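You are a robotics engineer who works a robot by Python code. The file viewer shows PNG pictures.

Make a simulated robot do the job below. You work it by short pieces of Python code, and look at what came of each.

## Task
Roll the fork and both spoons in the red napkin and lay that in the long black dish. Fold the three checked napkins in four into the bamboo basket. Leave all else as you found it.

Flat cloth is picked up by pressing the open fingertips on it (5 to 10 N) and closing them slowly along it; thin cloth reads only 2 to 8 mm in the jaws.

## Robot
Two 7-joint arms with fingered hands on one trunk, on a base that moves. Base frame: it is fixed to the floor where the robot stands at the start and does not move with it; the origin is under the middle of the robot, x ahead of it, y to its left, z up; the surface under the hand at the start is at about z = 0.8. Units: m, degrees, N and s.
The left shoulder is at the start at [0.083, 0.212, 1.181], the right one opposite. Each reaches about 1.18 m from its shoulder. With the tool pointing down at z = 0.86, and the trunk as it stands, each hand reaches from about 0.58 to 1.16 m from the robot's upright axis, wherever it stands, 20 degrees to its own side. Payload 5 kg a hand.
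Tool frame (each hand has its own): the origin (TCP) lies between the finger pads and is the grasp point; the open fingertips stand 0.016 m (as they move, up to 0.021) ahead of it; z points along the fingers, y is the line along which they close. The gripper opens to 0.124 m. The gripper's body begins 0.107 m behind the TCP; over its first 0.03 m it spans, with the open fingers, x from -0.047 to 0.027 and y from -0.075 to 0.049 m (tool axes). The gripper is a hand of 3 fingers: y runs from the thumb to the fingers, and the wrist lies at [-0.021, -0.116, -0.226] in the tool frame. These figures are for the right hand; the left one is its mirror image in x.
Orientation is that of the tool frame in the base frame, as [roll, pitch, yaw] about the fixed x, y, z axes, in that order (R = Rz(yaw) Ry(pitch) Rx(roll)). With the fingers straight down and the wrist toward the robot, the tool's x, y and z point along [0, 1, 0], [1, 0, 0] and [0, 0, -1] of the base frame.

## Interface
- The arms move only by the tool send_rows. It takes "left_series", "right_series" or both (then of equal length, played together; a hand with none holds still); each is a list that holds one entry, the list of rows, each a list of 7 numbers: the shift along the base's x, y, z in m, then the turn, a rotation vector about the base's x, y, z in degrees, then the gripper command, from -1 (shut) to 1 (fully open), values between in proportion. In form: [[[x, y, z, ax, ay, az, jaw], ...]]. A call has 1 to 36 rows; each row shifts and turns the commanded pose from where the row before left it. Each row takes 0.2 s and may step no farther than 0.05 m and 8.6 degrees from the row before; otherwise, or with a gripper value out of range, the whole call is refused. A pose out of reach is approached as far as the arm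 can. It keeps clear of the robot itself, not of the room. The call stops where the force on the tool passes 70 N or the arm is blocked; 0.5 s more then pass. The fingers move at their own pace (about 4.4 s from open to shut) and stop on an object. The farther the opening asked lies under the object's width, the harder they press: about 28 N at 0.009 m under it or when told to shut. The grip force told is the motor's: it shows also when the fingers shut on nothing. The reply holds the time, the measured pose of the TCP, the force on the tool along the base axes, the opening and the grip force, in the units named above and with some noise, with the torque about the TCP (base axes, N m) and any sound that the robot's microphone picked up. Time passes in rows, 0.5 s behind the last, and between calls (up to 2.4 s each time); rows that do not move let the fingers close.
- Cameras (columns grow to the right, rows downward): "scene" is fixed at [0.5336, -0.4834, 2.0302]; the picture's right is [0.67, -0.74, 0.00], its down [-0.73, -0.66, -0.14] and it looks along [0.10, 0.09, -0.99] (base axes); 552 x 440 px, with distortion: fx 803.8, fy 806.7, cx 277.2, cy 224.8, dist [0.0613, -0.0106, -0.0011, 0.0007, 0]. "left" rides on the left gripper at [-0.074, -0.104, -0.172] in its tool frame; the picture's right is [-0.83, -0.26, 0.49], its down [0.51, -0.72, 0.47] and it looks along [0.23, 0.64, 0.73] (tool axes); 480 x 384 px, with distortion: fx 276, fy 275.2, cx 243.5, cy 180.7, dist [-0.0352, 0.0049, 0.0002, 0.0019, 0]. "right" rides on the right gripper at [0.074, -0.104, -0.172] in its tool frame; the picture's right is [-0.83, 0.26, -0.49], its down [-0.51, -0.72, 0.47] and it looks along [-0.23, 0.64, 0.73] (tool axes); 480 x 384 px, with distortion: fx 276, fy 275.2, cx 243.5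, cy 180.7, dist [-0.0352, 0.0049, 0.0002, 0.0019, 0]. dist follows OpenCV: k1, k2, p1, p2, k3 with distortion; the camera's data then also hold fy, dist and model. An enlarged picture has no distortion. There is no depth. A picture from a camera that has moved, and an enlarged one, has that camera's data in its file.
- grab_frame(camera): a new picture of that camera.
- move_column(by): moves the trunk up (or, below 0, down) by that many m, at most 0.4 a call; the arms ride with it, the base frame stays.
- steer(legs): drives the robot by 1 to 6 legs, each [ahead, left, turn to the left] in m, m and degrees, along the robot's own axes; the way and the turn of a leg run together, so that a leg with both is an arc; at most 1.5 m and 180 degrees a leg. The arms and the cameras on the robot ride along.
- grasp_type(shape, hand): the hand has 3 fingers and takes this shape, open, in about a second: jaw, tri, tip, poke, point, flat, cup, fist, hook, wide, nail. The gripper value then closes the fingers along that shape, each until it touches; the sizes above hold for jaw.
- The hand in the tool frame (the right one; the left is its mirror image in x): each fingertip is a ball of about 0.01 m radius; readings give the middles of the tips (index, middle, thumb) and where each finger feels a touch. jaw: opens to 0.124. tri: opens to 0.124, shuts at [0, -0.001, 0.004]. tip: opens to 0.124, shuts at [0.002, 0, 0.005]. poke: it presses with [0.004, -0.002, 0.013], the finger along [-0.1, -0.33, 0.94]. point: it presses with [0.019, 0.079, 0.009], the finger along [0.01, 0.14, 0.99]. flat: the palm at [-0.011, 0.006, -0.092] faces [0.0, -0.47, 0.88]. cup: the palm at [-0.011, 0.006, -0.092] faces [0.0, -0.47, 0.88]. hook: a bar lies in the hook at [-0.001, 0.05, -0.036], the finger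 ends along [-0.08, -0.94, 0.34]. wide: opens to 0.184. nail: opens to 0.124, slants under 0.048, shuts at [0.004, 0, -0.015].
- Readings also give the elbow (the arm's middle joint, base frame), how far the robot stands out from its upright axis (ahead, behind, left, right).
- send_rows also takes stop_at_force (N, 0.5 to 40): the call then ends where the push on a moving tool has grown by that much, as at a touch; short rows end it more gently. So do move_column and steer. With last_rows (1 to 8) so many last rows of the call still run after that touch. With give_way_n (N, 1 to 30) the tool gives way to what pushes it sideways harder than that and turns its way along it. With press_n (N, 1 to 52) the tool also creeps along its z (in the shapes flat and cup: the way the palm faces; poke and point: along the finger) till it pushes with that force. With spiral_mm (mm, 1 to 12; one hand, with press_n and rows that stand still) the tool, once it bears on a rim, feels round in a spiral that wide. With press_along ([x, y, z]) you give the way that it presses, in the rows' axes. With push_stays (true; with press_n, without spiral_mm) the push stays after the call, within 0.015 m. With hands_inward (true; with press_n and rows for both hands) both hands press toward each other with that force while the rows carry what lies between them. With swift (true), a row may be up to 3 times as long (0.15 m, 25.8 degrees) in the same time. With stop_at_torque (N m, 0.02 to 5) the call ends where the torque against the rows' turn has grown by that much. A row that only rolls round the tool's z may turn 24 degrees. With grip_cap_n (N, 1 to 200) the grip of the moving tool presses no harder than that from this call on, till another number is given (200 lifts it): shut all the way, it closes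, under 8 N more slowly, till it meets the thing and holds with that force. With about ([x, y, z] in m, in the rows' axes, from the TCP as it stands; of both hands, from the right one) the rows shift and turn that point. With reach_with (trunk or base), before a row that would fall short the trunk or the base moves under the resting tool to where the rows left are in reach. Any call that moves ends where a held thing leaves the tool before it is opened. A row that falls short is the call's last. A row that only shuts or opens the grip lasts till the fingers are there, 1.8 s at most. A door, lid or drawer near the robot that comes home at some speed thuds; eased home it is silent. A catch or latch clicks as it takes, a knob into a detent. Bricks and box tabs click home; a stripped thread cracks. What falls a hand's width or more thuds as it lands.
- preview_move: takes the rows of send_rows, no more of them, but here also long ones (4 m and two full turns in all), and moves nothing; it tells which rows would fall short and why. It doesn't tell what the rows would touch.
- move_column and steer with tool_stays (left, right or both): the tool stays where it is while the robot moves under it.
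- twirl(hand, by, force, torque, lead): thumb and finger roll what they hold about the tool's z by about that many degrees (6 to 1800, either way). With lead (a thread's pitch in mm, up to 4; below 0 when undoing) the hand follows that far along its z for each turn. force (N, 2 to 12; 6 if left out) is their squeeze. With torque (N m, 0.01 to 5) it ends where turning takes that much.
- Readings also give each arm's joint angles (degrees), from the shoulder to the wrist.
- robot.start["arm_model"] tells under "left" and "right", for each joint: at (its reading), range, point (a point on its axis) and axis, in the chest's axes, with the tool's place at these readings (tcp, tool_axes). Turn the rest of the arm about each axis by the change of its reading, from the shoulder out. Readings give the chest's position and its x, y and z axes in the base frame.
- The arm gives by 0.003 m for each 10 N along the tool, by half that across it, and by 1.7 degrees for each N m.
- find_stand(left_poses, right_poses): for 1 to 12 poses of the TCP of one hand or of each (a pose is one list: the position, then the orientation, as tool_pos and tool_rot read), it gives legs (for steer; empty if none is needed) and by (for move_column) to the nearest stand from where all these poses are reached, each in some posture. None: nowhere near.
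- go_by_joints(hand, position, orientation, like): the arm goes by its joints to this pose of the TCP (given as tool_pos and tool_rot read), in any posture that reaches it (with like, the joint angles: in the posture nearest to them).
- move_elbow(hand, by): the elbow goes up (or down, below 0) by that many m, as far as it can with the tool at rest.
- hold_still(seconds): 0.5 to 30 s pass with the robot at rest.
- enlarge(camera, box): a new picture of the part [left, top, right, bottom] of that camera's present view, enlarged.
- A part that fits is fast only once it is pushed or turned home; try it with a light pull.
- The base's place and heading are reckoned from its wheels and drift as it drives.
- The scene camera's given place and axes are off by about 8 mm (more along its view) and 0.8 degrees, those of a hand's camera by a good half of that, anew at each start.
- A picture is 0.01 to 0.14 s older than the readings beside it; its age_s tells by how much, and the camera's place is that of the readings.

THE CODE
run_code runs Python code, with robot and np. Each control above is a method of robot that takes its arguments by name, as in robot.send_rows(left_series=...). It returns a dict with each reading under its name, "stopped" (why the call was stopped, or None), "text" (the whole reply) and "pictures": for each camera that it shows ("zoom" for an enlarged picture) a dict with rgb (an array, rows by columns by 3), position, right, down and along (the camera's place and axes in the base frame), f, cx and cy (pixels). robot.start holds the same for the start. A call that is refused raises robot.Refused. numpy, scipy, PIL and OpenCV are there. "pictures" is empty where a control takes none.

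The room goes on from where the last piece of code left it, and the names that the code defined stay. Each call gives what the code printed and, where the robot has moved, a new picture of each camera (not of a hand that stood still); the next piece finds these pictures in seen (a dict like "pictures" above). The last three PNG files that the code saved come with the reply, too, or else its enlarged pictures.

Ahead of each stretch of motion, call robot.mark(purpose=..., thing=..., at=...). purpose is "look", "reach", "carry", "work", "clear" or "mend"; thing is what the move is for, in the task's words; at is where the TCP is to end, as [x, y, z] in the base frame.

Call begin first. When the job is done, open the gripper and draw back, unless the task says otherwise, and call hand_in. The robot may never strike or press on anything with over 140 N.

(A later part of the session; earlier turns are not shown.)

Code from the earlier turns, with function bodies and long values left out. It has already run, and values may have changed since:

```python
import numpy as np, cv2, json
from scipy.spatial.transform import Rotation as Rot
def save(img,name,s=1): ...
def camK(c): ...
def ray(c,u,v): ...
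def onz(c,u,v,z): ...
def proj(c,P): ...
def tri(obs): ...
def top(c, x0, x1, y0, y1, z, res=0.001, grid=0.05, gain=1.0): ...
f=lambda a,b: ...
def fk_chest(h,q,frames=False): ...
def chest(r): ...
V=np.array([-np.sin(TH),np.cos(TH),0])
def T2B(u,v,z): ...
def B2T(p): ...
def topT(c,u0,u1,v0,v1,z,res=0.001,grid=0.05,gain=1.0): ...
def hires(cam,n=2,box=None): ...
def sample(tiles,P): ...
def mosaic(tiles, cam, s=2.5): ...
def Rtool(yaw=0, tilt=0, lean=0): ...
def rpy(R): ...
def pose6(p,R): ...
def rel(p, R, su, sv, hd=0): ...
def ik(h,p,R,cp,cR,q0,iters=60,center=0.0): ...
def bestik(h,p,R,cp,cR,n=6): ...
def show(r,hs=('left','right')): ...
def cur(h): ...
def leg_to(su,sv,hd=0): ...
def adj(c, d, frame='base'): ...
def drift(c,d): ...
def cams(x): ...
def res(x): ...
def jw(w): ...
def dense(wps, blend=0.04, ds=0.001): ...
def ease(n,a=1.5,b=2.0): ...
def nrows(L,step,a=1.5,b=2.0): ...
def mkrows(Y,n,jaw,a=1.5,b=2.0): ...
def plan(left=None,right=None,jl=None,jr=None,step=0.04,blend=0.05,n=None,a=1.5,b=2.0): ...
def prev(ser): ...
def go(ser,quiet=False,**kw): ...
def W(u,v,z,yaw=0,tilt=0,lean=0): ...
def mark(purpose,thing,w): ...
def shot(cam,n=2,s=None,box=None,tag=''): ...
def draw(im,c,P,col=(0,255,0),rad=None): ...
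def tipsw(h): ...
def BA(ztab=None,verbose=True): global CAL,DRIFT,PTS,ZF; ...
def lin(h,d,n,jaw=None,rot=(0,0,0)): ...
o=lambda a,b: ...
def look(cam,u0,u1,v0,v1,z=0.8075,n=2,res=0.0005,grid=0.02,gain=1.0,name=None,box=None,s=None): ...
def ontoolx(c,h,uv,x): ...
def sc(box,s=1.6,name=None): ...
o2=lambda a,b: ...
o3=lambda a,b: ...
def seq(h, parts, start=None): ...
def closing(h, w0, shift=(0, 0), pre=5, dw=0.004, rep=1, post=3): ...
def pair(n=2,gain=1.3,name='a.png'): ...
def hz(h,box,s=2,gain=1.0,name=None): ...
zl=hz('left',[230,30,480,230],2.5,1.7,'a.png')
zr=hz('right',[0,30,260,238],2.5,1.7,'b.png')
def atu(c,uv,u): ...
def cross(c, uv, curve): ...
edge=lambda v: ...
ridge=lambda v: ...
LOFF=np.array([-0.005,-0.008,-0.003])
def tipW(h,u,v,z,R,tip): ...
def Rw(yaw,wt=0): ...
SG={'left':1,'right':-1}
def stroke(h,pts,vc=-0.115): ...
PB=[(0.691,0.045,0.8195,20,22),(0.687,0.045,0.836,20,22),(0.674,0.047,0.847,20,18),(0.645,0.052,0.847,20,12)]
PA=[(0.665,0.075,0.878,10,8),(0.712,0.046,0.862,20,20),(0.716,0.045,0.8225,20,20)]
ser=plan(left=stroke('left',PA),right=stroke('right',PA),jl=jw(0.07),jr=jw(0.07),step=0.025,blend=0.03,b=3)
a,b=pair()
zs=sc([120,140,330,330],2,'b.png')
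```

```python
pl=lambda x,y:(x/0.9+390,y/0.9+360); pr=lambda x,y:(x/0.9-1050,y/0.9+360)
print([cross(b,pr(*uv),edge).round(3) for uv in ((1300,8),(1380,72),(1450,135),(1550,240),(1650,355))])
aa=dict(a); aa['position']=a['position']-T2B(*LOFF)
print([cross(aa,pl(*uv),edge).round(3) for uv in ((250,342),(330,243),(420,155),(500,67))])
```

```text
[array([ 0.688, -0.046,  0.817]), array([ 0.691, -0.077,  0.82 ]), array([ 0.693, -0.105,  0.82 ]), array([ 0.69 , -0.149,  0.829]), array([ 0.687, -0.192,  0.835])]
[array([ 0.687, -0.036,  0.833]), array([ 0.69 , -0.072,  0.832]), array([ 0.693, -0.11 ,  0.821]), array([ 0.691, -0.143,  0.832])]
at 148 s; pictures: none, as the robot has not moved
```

```python
PB=[(0.688,0.045,0.8205,20,20),(0.685,0.045,0.835,20,20),(0.673,0.046,0.847,20,18)]
ser=plan(left=stroke('left',PB),right=stroke('right',PB),step=0.007,blend=0.008,a=0,b=0)
r=go(ser,stop_at_force=3)
a,b=pair()
zs=sc([120,140,330,330],2,'b.png')
```

```text
t 150.7 stopped: None base [-0.1589, -0.0923, -19.3] chest [-0.0968, -0.1115, 1.1929]
  left T [ 0.6327 -0.0542  0.8601] yaw -21.0 z [-0.31  0.   -0.95] F [0.3 0.4 0.5] w 0.0675 gf 0.0 q [100  39 -70  99  67 -79  38] el [0.33 0.35 1.05]
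  right T [ 0.6373 -0.1845  0.8626] yaw 20.9 z [-0.31 -0.   -0.95] F [ 0.2  0.1 -0.2] w 0.0678 gf 0.1 q [ 89  30 -53  98  57 -90  35] el [ 0.34 -0.56  0.97]
  | left joints allow a turn about the tool's z of: [180.0, -160.0]
  | right joints allow a turn about the tool's z of: [160.0, -180.0]
  wall 16 s
at 151 s; pictures: scene, right, left, a.png, b.png
```

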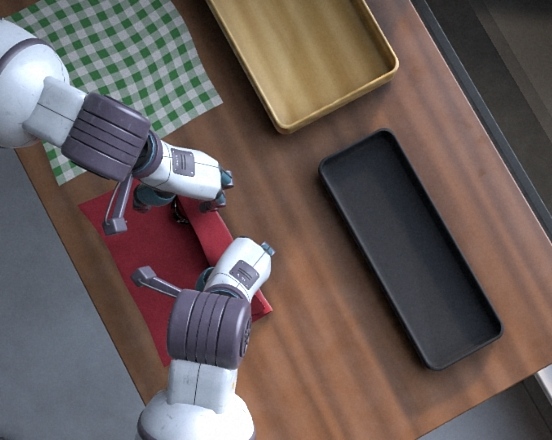

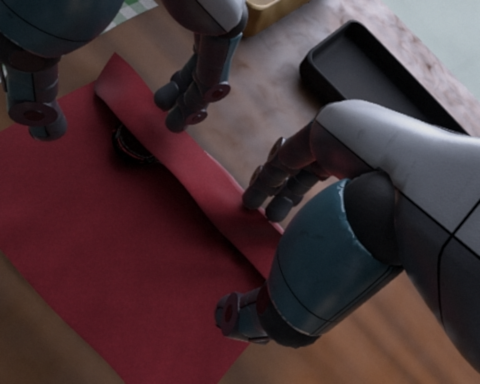

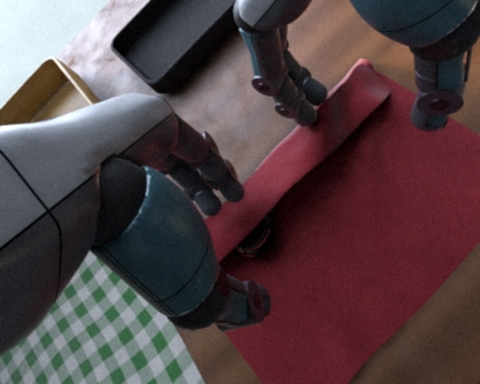

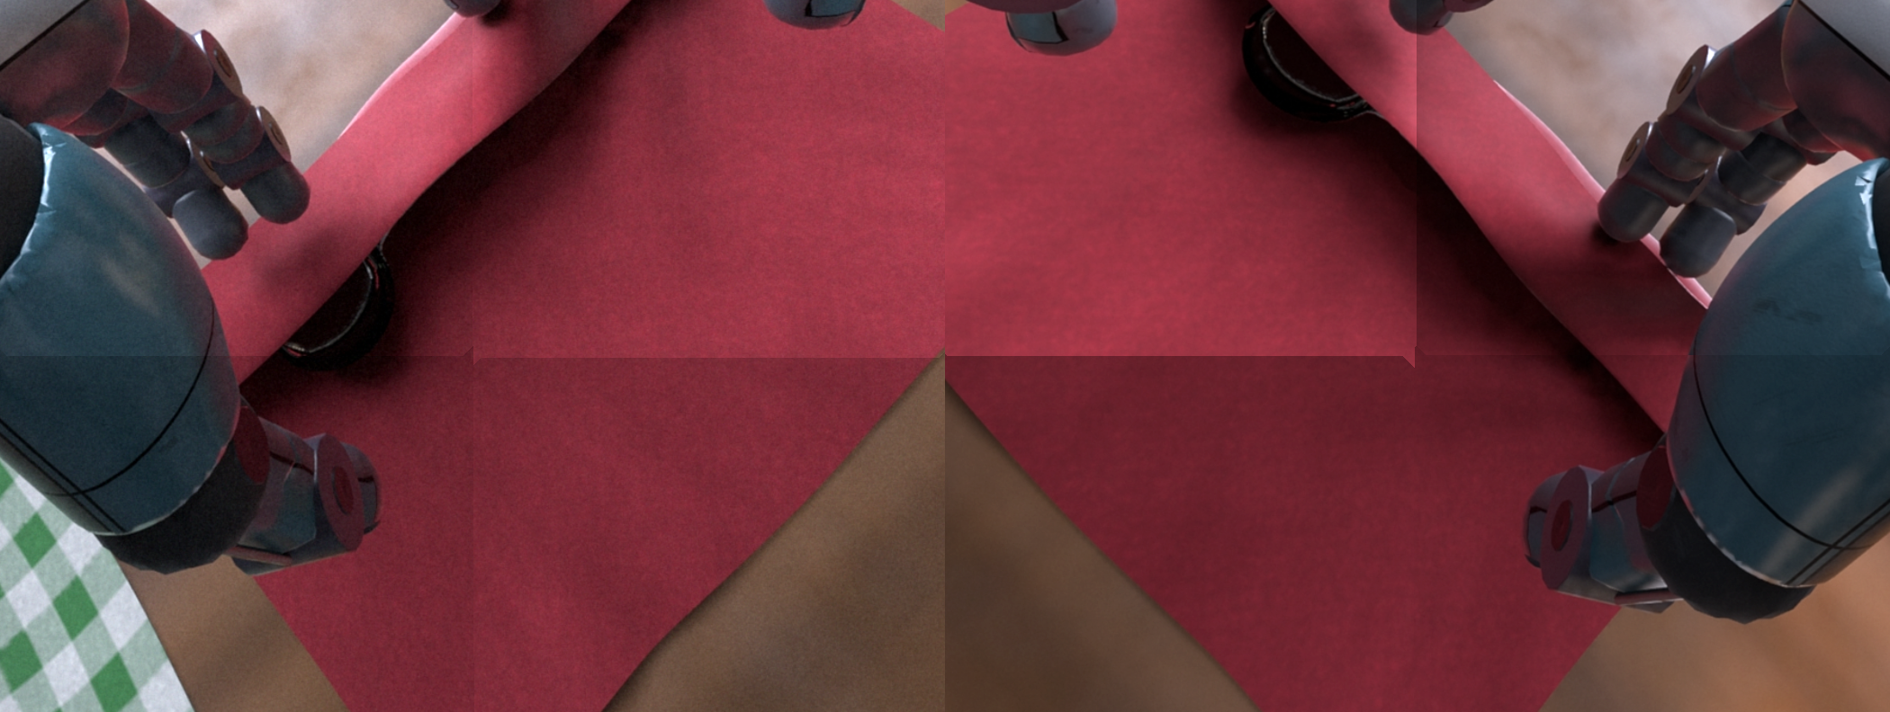

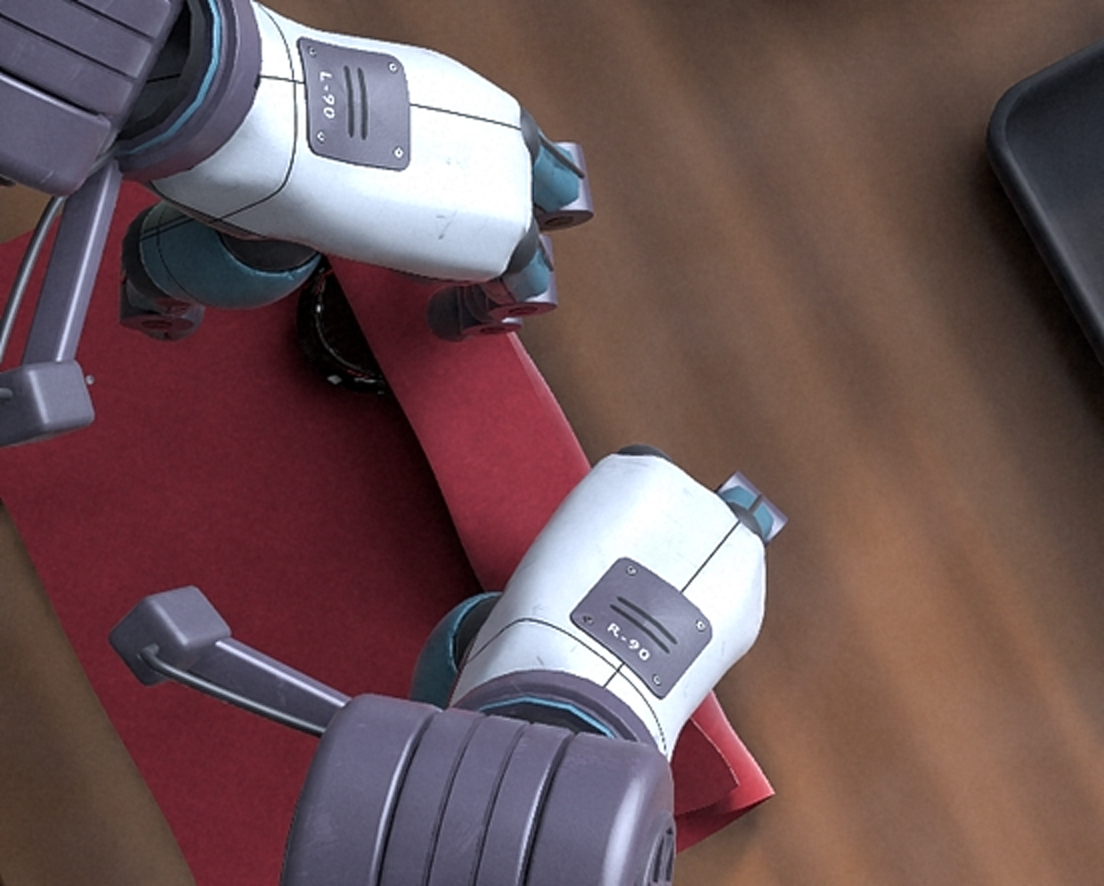

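```python
PC=[(0.676,0.075,0.856,10,18),(0.671,0.1145,0.85,0,18),(0.671,0.1145,0.826,0,18)]
mark('work','red napkin',stroke('right',PC,-0.1165)[-1])
ser=plan(left=stroke('left',PC,-0.1155),right=stroke('right',PC,-0.1165),step=0.018,blend=0.02,b=3)
r=go(ser)
for h in('left','right'): print(h,[B2T(t).round(3) for t in tipsw(h)])
a,b=pair()
zs=sc([120,140,330,330],2,'b.png')
```

```text
t 153.1 stopped: None base [-0.1589, -0.0923, -19.3] chest [-0.0967, -0.1117, 1.1923]
  left T [ 0.6258 -0.001   0.8414] yaw -0.1 z [-0.31  0.   -0.95] F [-0.1  0.1  0.5] w 0.0675 gf 0.1 q [100  42 -73 103  60 -86  57] el [0.32 0.37 1.06]
  right T [ 0.6306 -0.2386  0.8442] yaw -0.1 z [-0.31  0.   -0.95] F [-0.2  0.   0. ] w 0.0678 gf 0.0 q [ 88  34 -55 101  49 -97  52] el [ 0.32 -0.59  0.97]
  | left joints allow a turn about the tool's z of: [200.0, -140.0]
  | right joints allow a turn about the tool's z of: [140.0, -200.0]
  wall 13 s
left [array([ 0.666, -0.009,  0.824]), array([0.666, 0.015, 0.823]), array([ 0.581, -0.001,  0.851])]
right [array([ 0.672, -0.231,  0.826]), array([ 0.672, -0.254,  0.826]), array([ 0.585, -0.238,  0.855])]
at 153 s; pictures: scene, right, left, a.png, b.png
```

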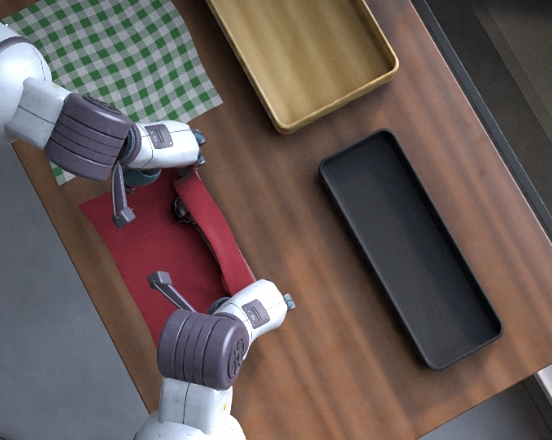

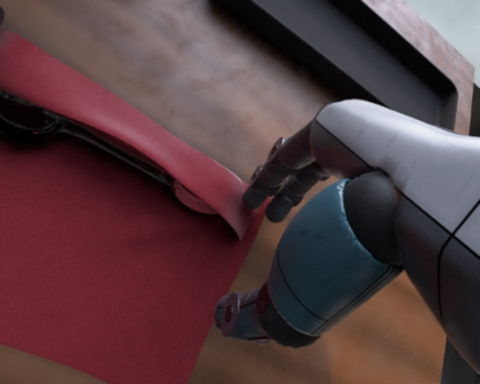

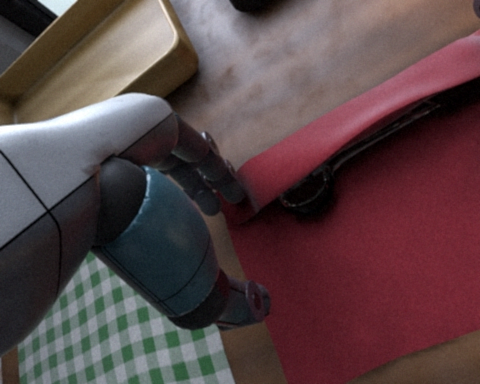

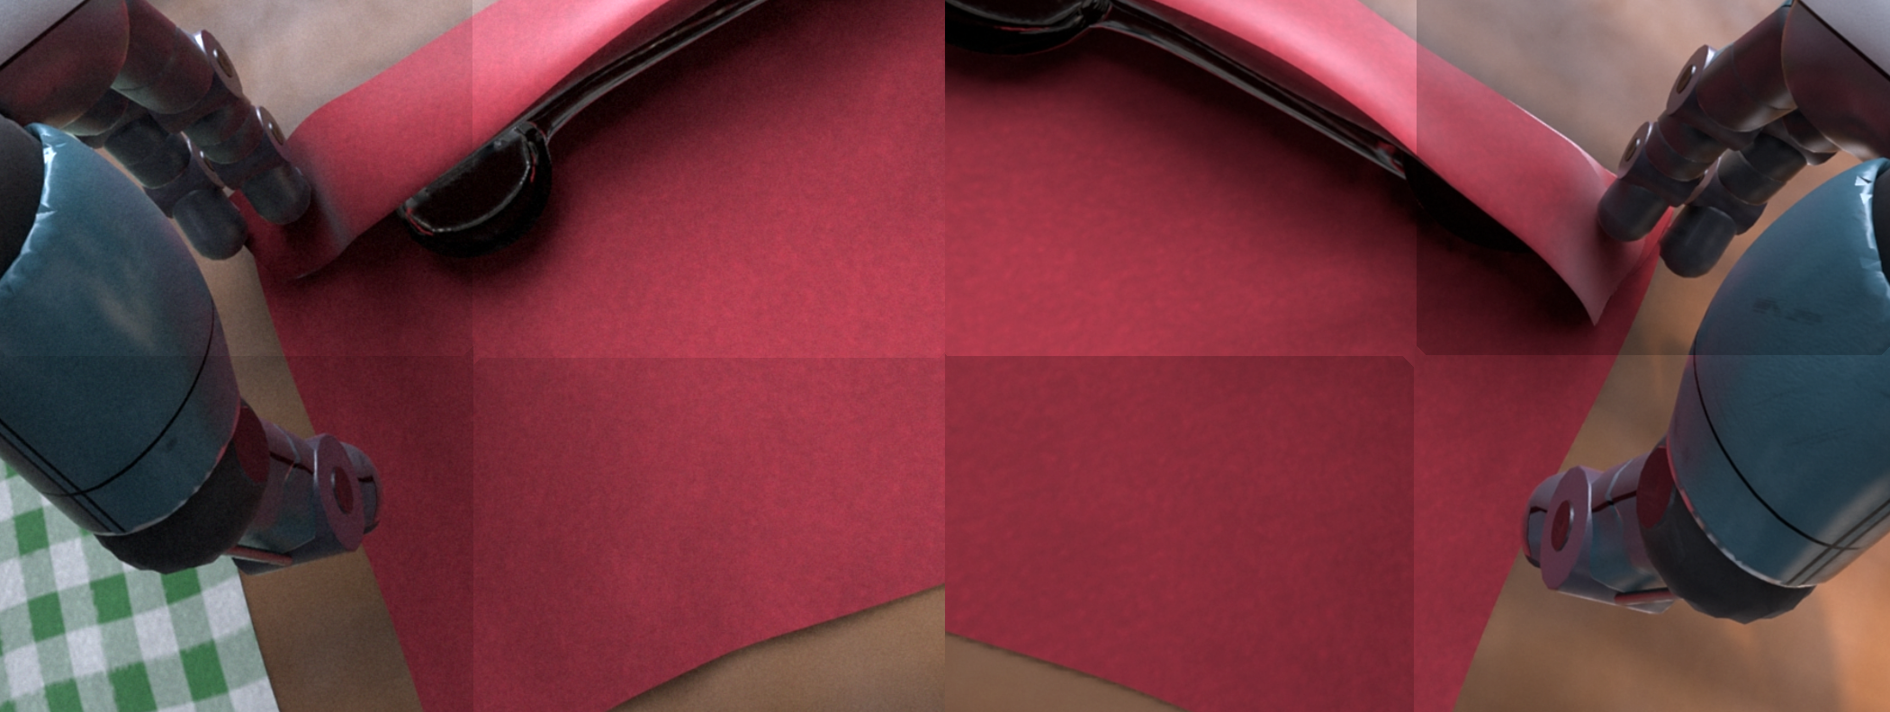

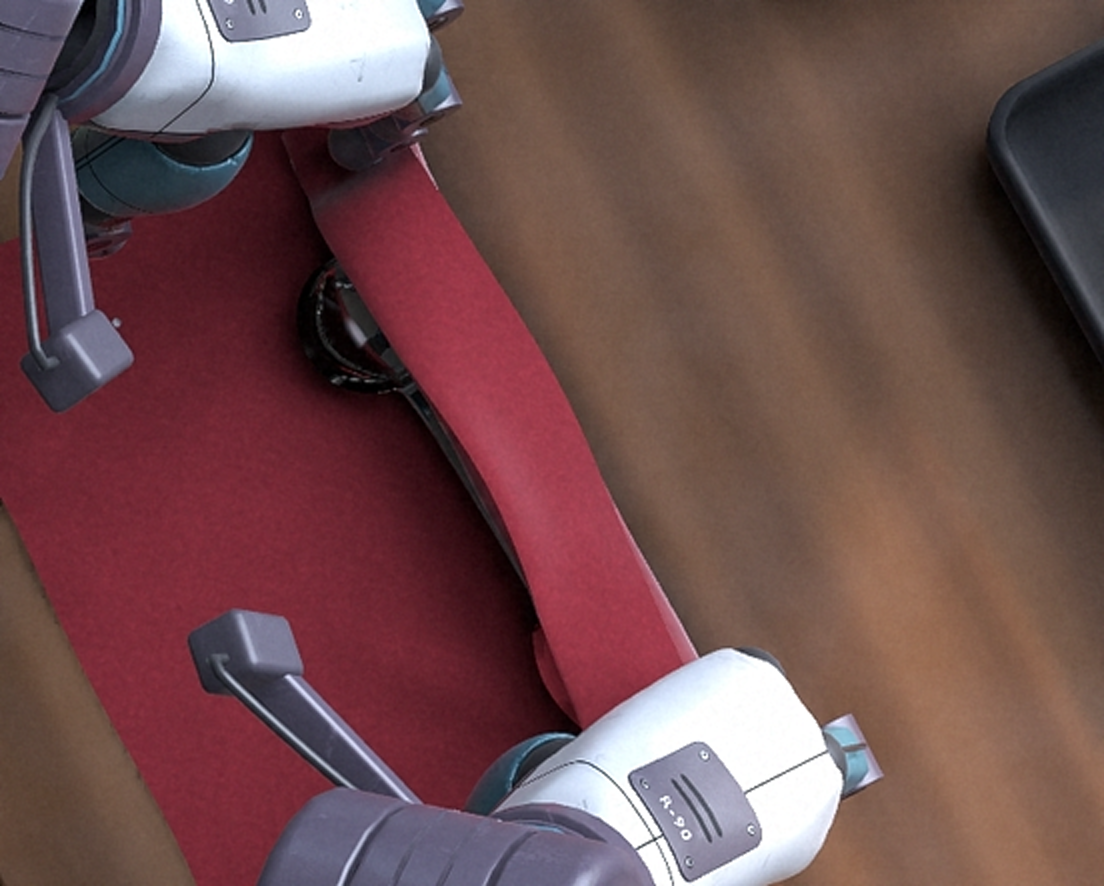

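```python
ser={h+'_series':[lin(h,(0,0,-0.004),2)+lin(h,(0,0,0),4)+lin(h,(-0.03,0,0),6)] for h in('left','right')}
r=go(ser,press_n=2,press_along=[0,0,-1])
for h in('left','right'): print(h,[B2T(t).round(3) for t in tipsw(h)])
a,b=pair()
zs=sc([120,140,330,330],2,'b.png')
```

```text
t 156.2 stopped: None base [-0.1589, -0.0923, -19.3] chest [-0.0968, -0.1117, 1.1923]
  left T [ 0.5958 -0.0016  0.8317] yaw -0.1 z [-0.31  0.   -0.95] F [-0.   0.3  0.3] w 0.0691 gf 0.1 q [ 98  44 -73 107  58 -86  60] el [0.3  0.38 1.05]
  right T [ 0.6004 -0.2383  0.8344] yaw -0.1 z [-0.31  0.   -0.95] F [0.4 0.4 0.6] w 0.0698 gf 0.0 q [ 85  35 -55 106  48 -98  54] el [ 0.31 -0.6   0.96]
  | left joints allow a turn about the tool's z of: [210.0, -140.0]
  | right joints allow a turn about the tool's z of: [140.0, -210.0]
  wall 27 s
left [array([ 0.637, -0.01 ,  0.814]), array([0.636, 0.015, 0.813]), array([ 0.551, -0.001,  0.841])]
right [array([ 0.641, -0.23 ,  0.817]), array([ 0.642, -0.253,  0.816]), array([ 0.555, -0.238,  0.845])]
at 156 s; pictures: scene, right, left, a.png, b.png
```

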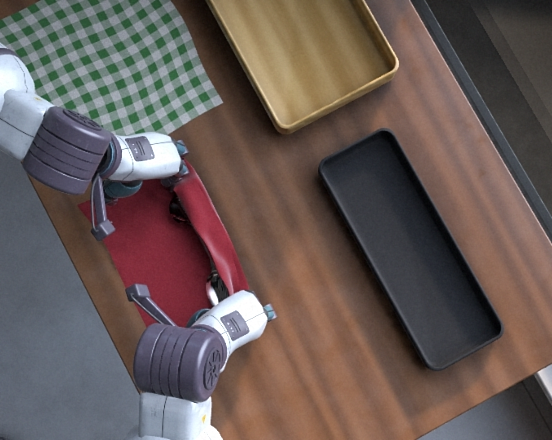

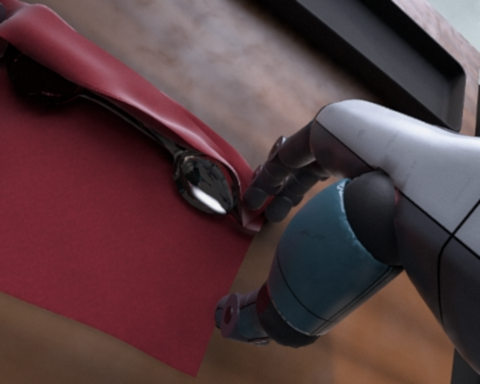

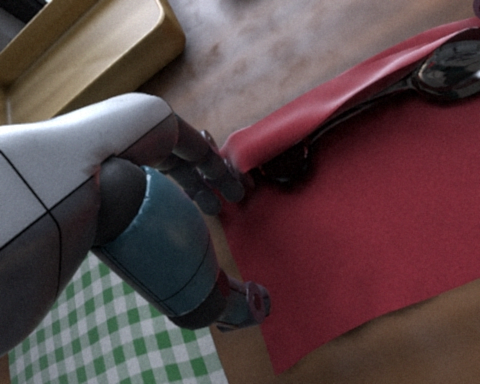

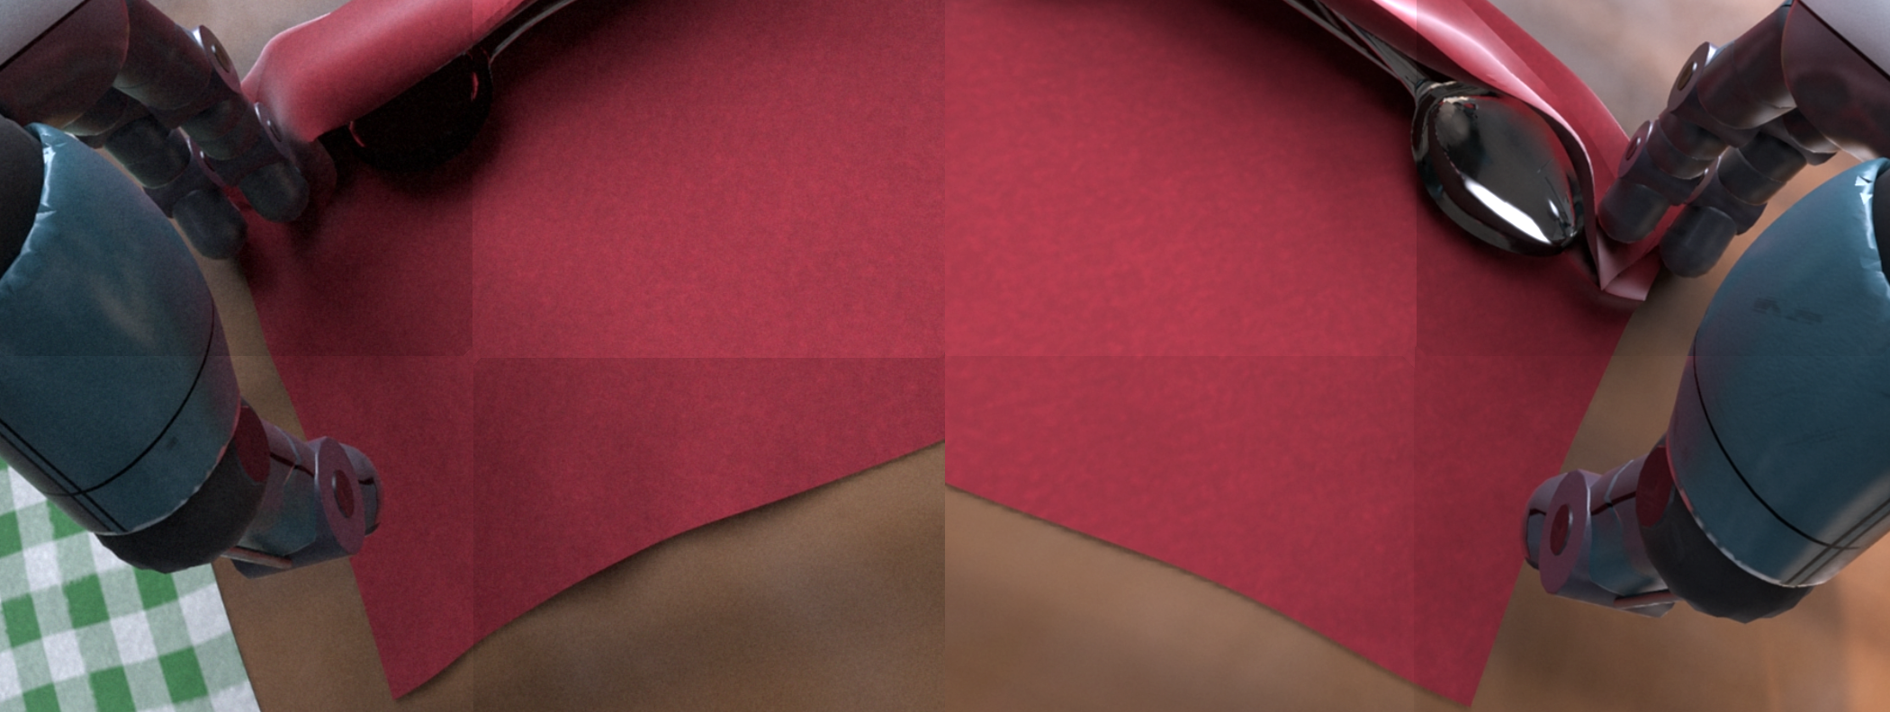

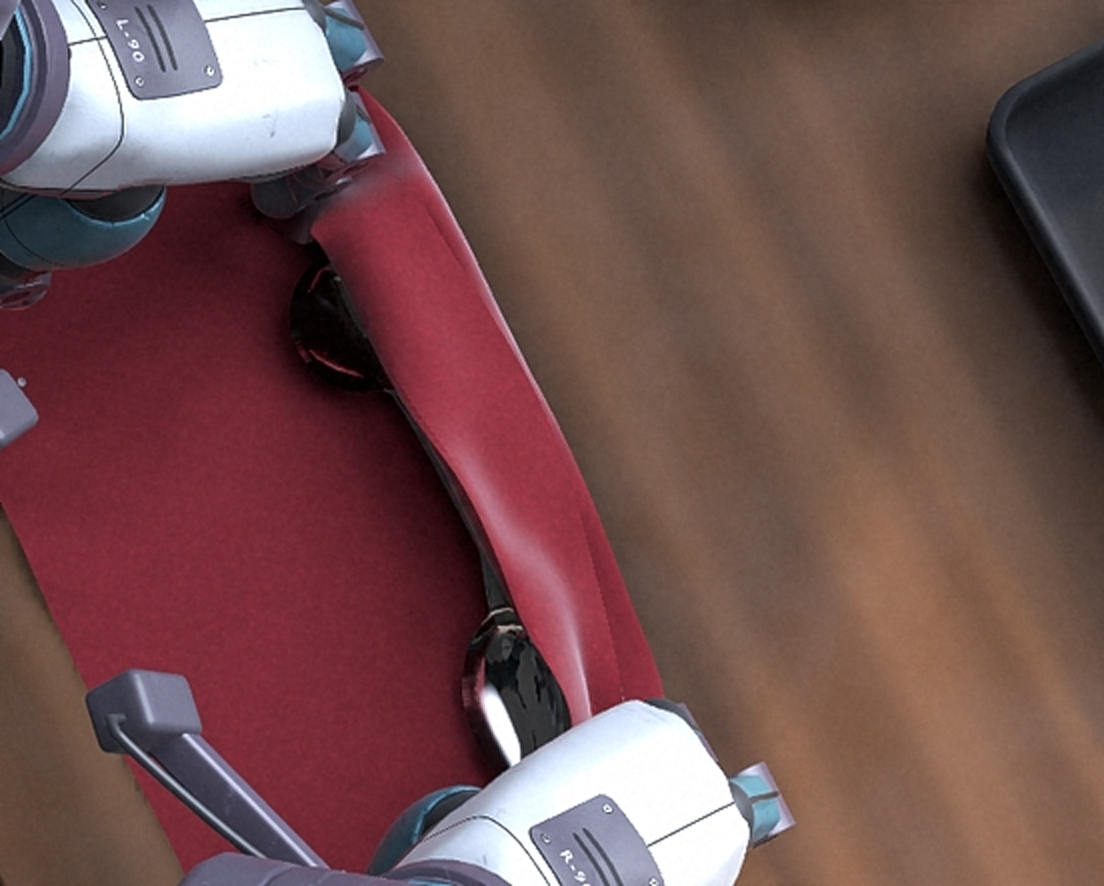

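```python
c,im=look('scene',0.48,0.76,-0.30,0.06,z=0.82,n=2,box=[70,130,330,380],s=4,res=0.0003,name='a.png',gain=1.3)
zl=hz('left',[190,0,480,232],2.5,1.7,'b.png'); zr=hz('right',[0,0,300,240],2.5,1.7,'c.png')
```

```text
at 156 s; pictures: a.png, b.png, c.png
```

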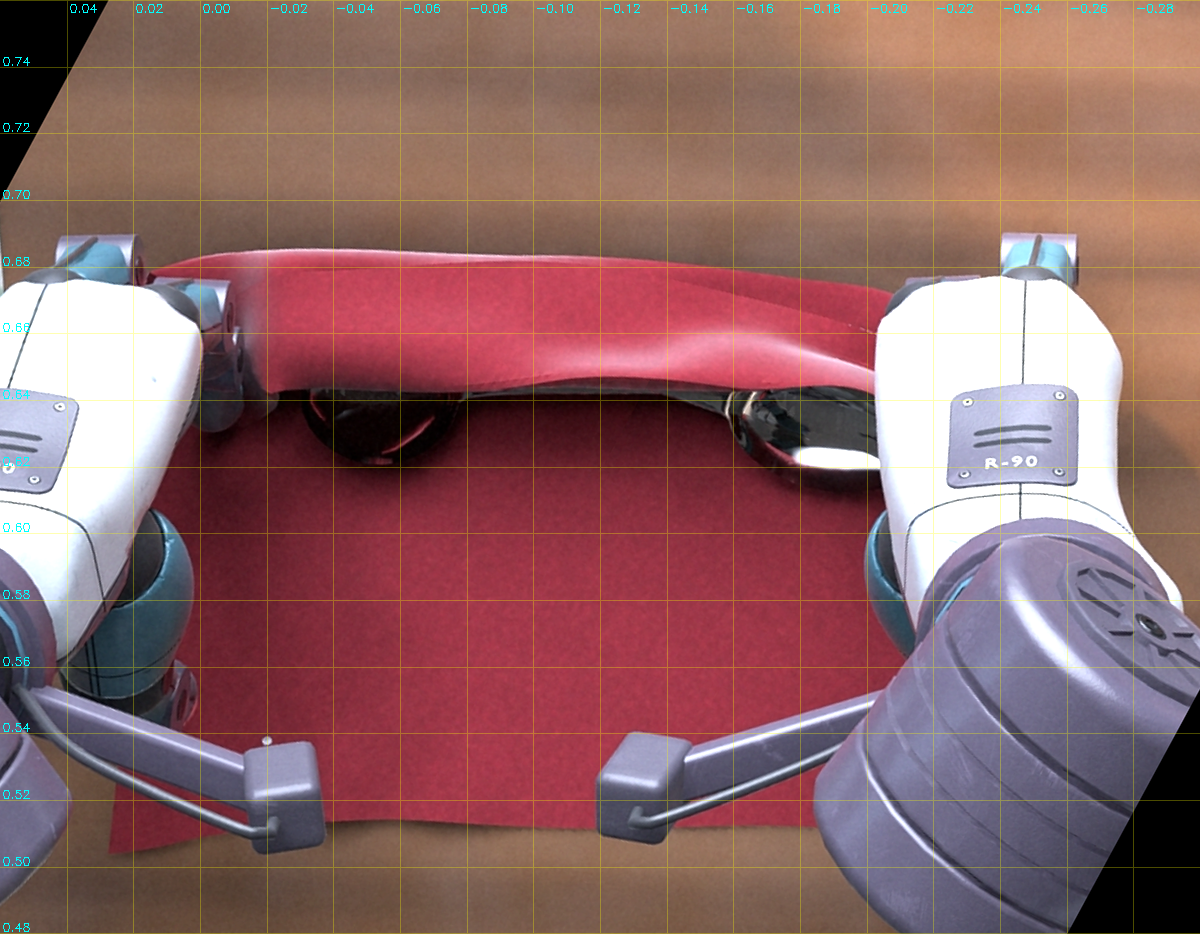

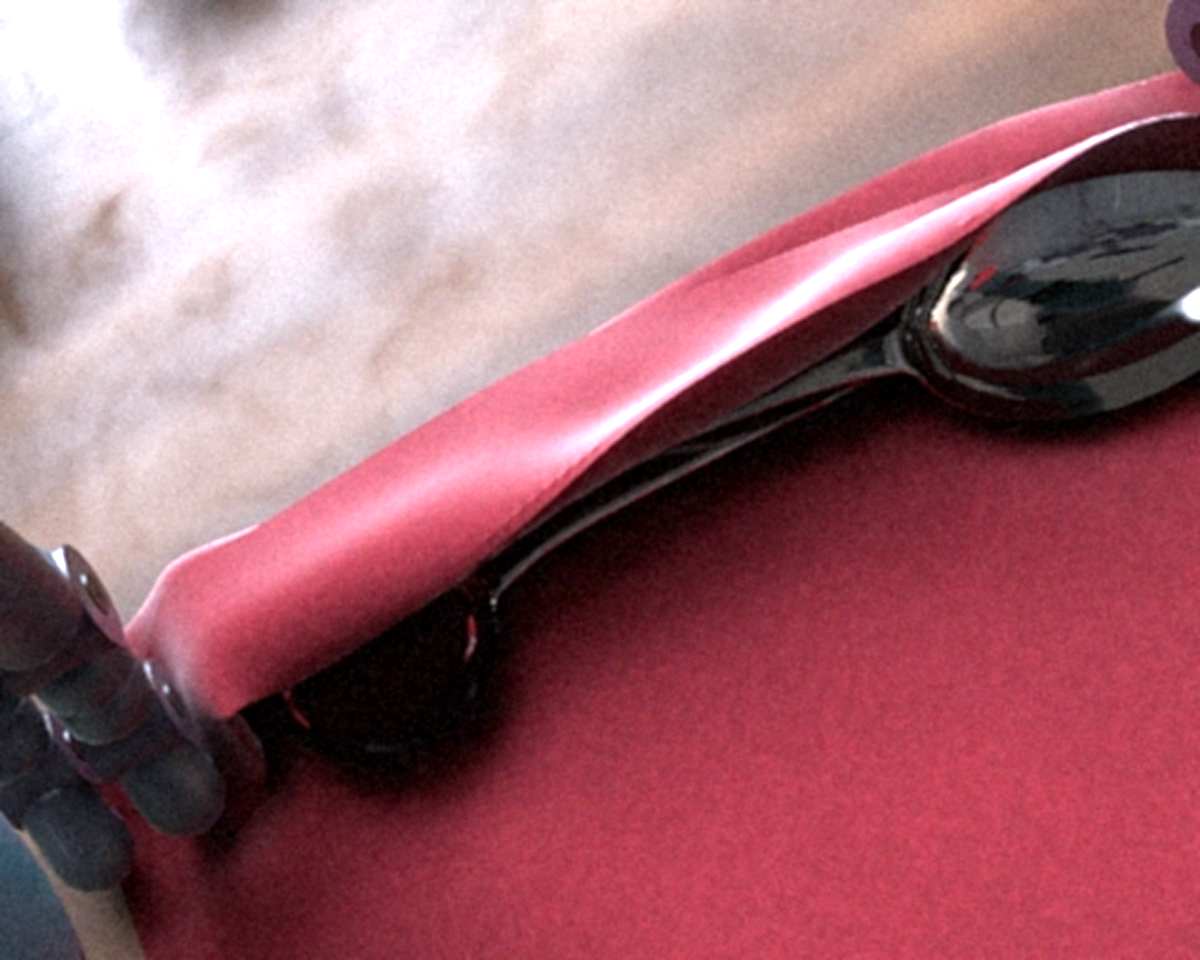

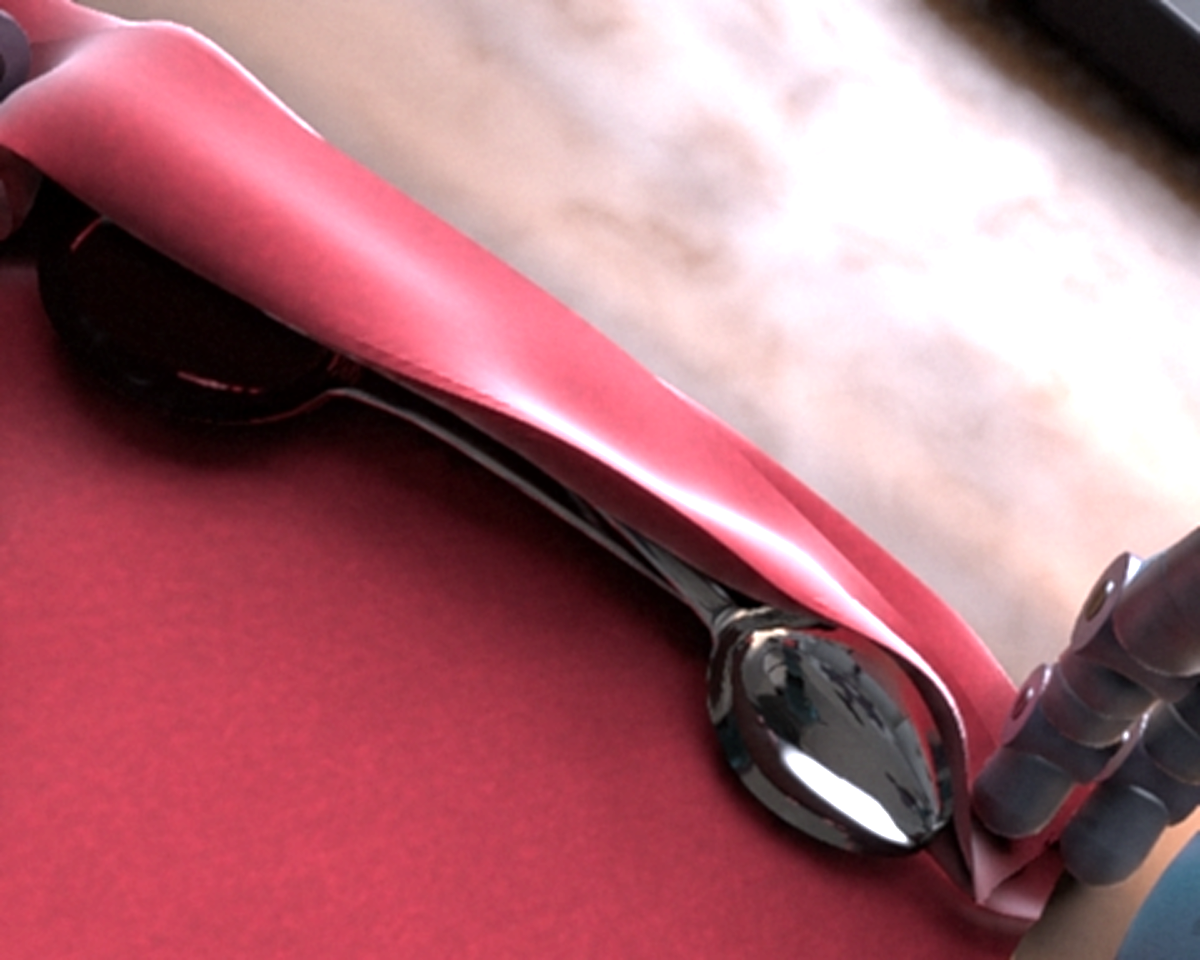

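```python
def WL(u,v,z,yaw=0,wt=0): return (T2B(*(np.array([u,v,z])+LOFF)),Rw(yaw,wt))
def WR(u,v,z,yaw=0,wt=0): return (T2B(u,v,z),Rw(yaw,wt))
print('near-right',B2T(onz(b,*pr(1472,708),0.8075)),'near-left (left frame)',B2T(onz(a,*pl(395,700),0.8045)))
pl0,pr0=B2T(cur('left')[0])-LOFF,B2T(cur('right')[0])
mark('reach','red napkin',WR(.51,-.22,.822))
ser=plan(left=[WL(pl0[0],pl0[1],.868,0,18),WL(.53,0,.872,-70,0),WL(.513,-.003,.85,-90,0)],right=[WR(pr0[0],pr0[1],.868,0,18),WR(.53,-.228,.872,70,0),WR(.51,-.222,.85,90,0)],jl=jw(0.03),jr=jw(0.03),step=0.04,blend=0.04)
prev(ser)
```

```text
near-right [ 0.50474885 -0.24980076  0.8075    ] near-left (left frame) [0.49893463 0.02235149 0.8045    ]
preview [16, 16] every row is in reach
left fingertips at the last pose, as now bent (base frame): [[0.453, -0.217, 0.843], [0.476, -0.225, 0.842], [0.491, -0.135, 0.843]]
right fingertips at the last pose, as now bent (base frame): [[0.415, -0.334, 0.846], [0.437, -0.341, 0.845], [0.393, -0.422, 0.846]]
at 156 s; pictures: scene
```

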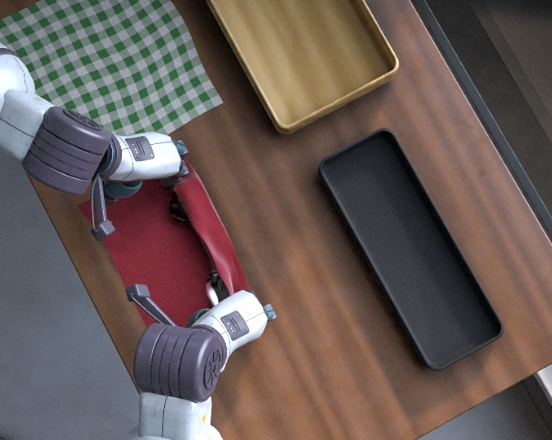

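```python
r=go(ser)
cl,iml=look('left',0.46,0.72,-0.14,0.08,z=0.8045,n=2,s=2.5,gain=1.3)
cr,imr=look('right',0.46,0.72,-0.30,-0.08,n=2,s=2.5,gain=1.3)
save(np.concatenate([iml,imr],1),'a.png',1.5)
c,im=look('scene',0.46,0.76,-0.30,0.06,z=0.82,n=2,box=[70,130,330,380],s=4,res=0.0003,name='b.png',gain=1.3)
```

```text
t 159.9 stopped: None base [-0.1588, -0.0923, -19.3] chest [-0.0965, -0.1117, 1.1919]
  left T [ 0.5077 -0.0096  0.8469] yaw -89.9 z [-0.  0. -1.] F [0.3 0.2 0. ] w 0.0307 gf 0.1 q [ 93  54 -68 112  97 -66 -40] el [0.24 0.44 1.04]
  right T [ 0.511  -0.2212  0.8492] yaw 90.1 z [ 0.  0. -1.] F [0.2 0.5 0. ] w 0.0301 gf 0.1 q [ 80  44 -51 112  87 -76 -36] el [ 0.25 -0.66  0.96]
  | left joints allow a turn about the tool's z of: [150.0, -180.0]
  | right joints allow a turn about the tool's z of: [110.0, -160.0]
  wall 8 s
at 160 s; pictures: scene, right, left, a.png, b.png
```

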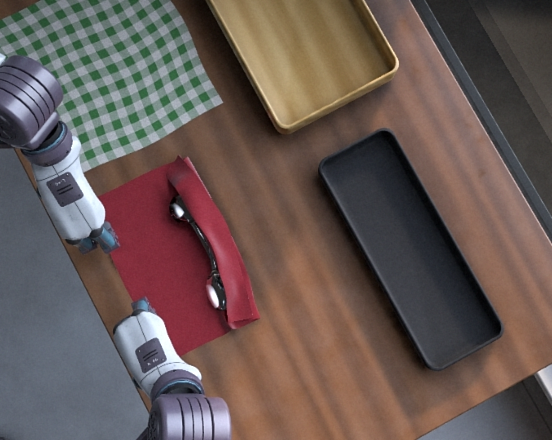

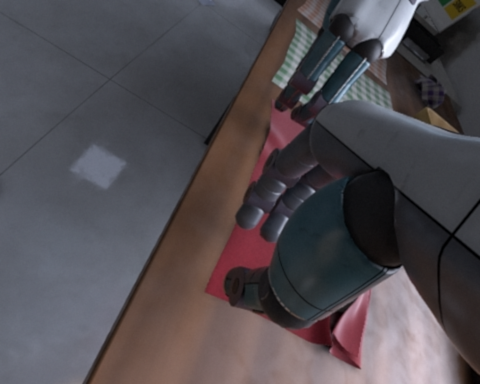

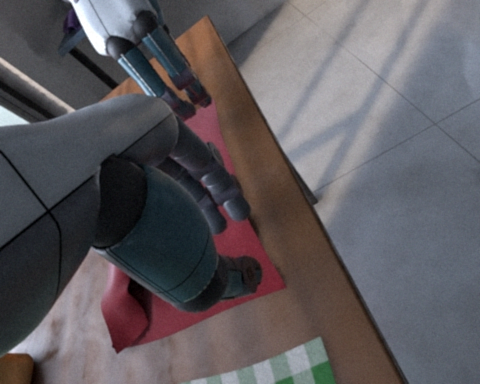

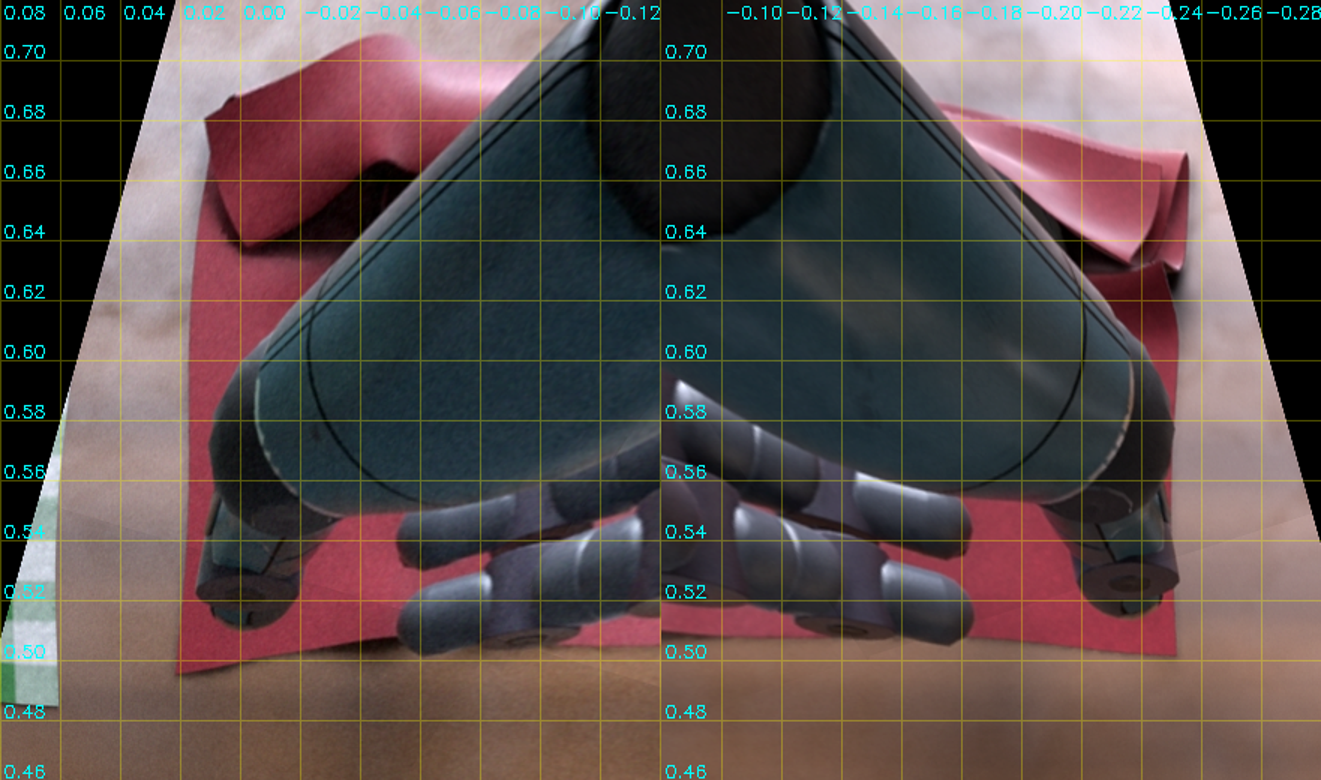

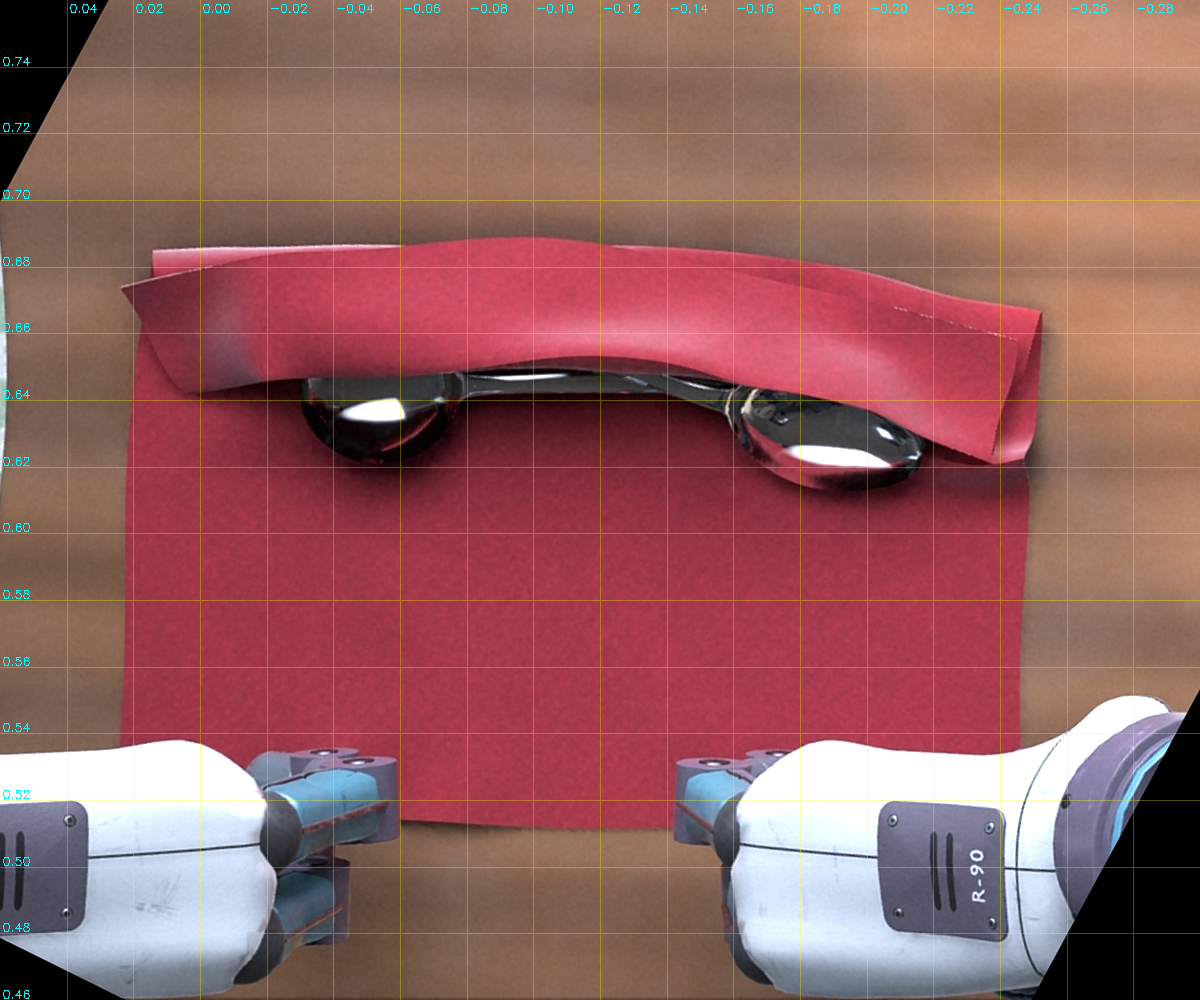

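```python
r=go(plan(left=[W(.5125,-.010,.8215,-83)],right=[W(.5145,-.220,.8245,86)],step=0.01,a=0,b=2))
mark('work','red napkin',W(.5145,-.205,.82))
r=go({'left_series':[closing('left',0.03,(0.06,-0.5),pre=6,post=4)],'right_series':[closing('right',0.03,(0.03,0.5),pre=6,post=4)]},press_n=6,grip_cap_n=10)
print(r['left_fingertips'],r['right_fingertips'])
r=go({h+'_series':[lin(h,(0.001,0,0.008),2)+lin(h,(0.008,SG[h]*0.002,0.026),4)] for h in('left','right')})
print(r['left_fingertips'],r['right_fingertips'])
a,b=pair()
```

```text
t 161.3 stopped: None base [-0.1588, -0.0923, -19.3] chest [-0.0967, -0.1115, 1.1928]
  left T [ 0.5125 -0.0105  0.8212] yaw -83.2 z [ 0.  0. -1.] F [-0.1  0.1  0.1] w 0.0307 gf 0.1 q [ 91  54 -70 112  92 -60 -34] el [0.23 0.44 1.04]
  right T [ 0.5142 -0.2207  0.8249] yaw 86.0 z [-0. -0. -1.] F [0.4 0.1 0. ] w 0.0301 gf 0.1 q [ 79  45 -52 111  84 -73 -33] el [ 0.24 -0.66  0.96]
  | left joints allow a turn about the tool's z of: [160.0, -170.0]
  | right joints allow a turn about the tool's z of: [110.0, -160.0]
  wall 3 s
t 165.3 stopped: None base [-0.1589, -0.0923, -19.3] chest [-0.0978, -0.1115, 1.1928]
  left T [ 0.5145 -0.0265  0.8153] yaw -83.3 z [ 0. -0. -1.] F [ 0.3 -0.5  6.1] w 0.0086 gf 9.8 q [ 91  52 -70 112  91 -60 -33] el [0.24 0.43 1.03]
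  right T [ 0.5151 -0.2058  0.8182] yaw 85.9 z [ 0. -0. -1.] F [ 0.4 -1.   7.4] w 0.0096 gf 10.0 q [ 78  43 -52 111  83 -73 -32] el [ 0.25 -0.65  0.95]
  | right_touch: [[0.013, 0.0097, 0.0145], -, [0.0067, -0.0114, 0.0141]]
  | left joints allow a turn about the tool's z of: [160.0, -170.0]
  | right joints allow a turn about the tool's z of: [110.0, -160.0]
  wall 30 s
[[-0.0082, 0.0081, 0.0028], [0.0157, 0.0111, 0.0029], [-0.0014, -0.0064, 0.0011]] [[0.0084, 0.0094, 0.0029], [-0.0154, 0.012, 0.0036], [0.0017, -0.0075, 0.0026]]
t 166.6 stopped: stopped in row 5 (left hand): the held thing left the tool; the commanded pose is now the measured one base [-0.1589, -0.0923, -19.3] chest [-0.0968, -0.1116, 1.1927]
  left T [ 0.52   -0.0241  0.834 ] yaw -83.3 z [ 0.  0. -1.] F [0.1 0.3 0. ] w 0.0013 gf 0.0 q [ 92  52 -69 111  92 -62 -33] el [0.25 0.43 1.04]
  right T [ 0.52   -0.2062  0.8365] yaw 86.0 z [-0. -0. -1.] F [ 0.  -0.1  0.2] w 0.0054 gf 9.7 q [ 80  43 -52 111  84 -74 -32] el [ 0.26 -0.65  0.96]
  | left joints allow a turn about the tool's z of: [160.0, -170.0]
  | right joints allow a turn about the tool's z of: [110.0, -160.0]
  | stopped in row 5 (left hand): the held thing left the tool; the commanded pose is now the measured one
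  wall 12 s
[[-0.0074, 0.0109, 0.0057], [0.0164, 0.0093, 0.0053], [-0.0002, -0.0112, 0.0029]] [[0.0072, 0.0117, 0.0037], [-0.0147, 0.01, 0.0035], [0.0002, -0.0069, 0.0025]]
at 167 s; pictures: scene, right, left, a.png
```

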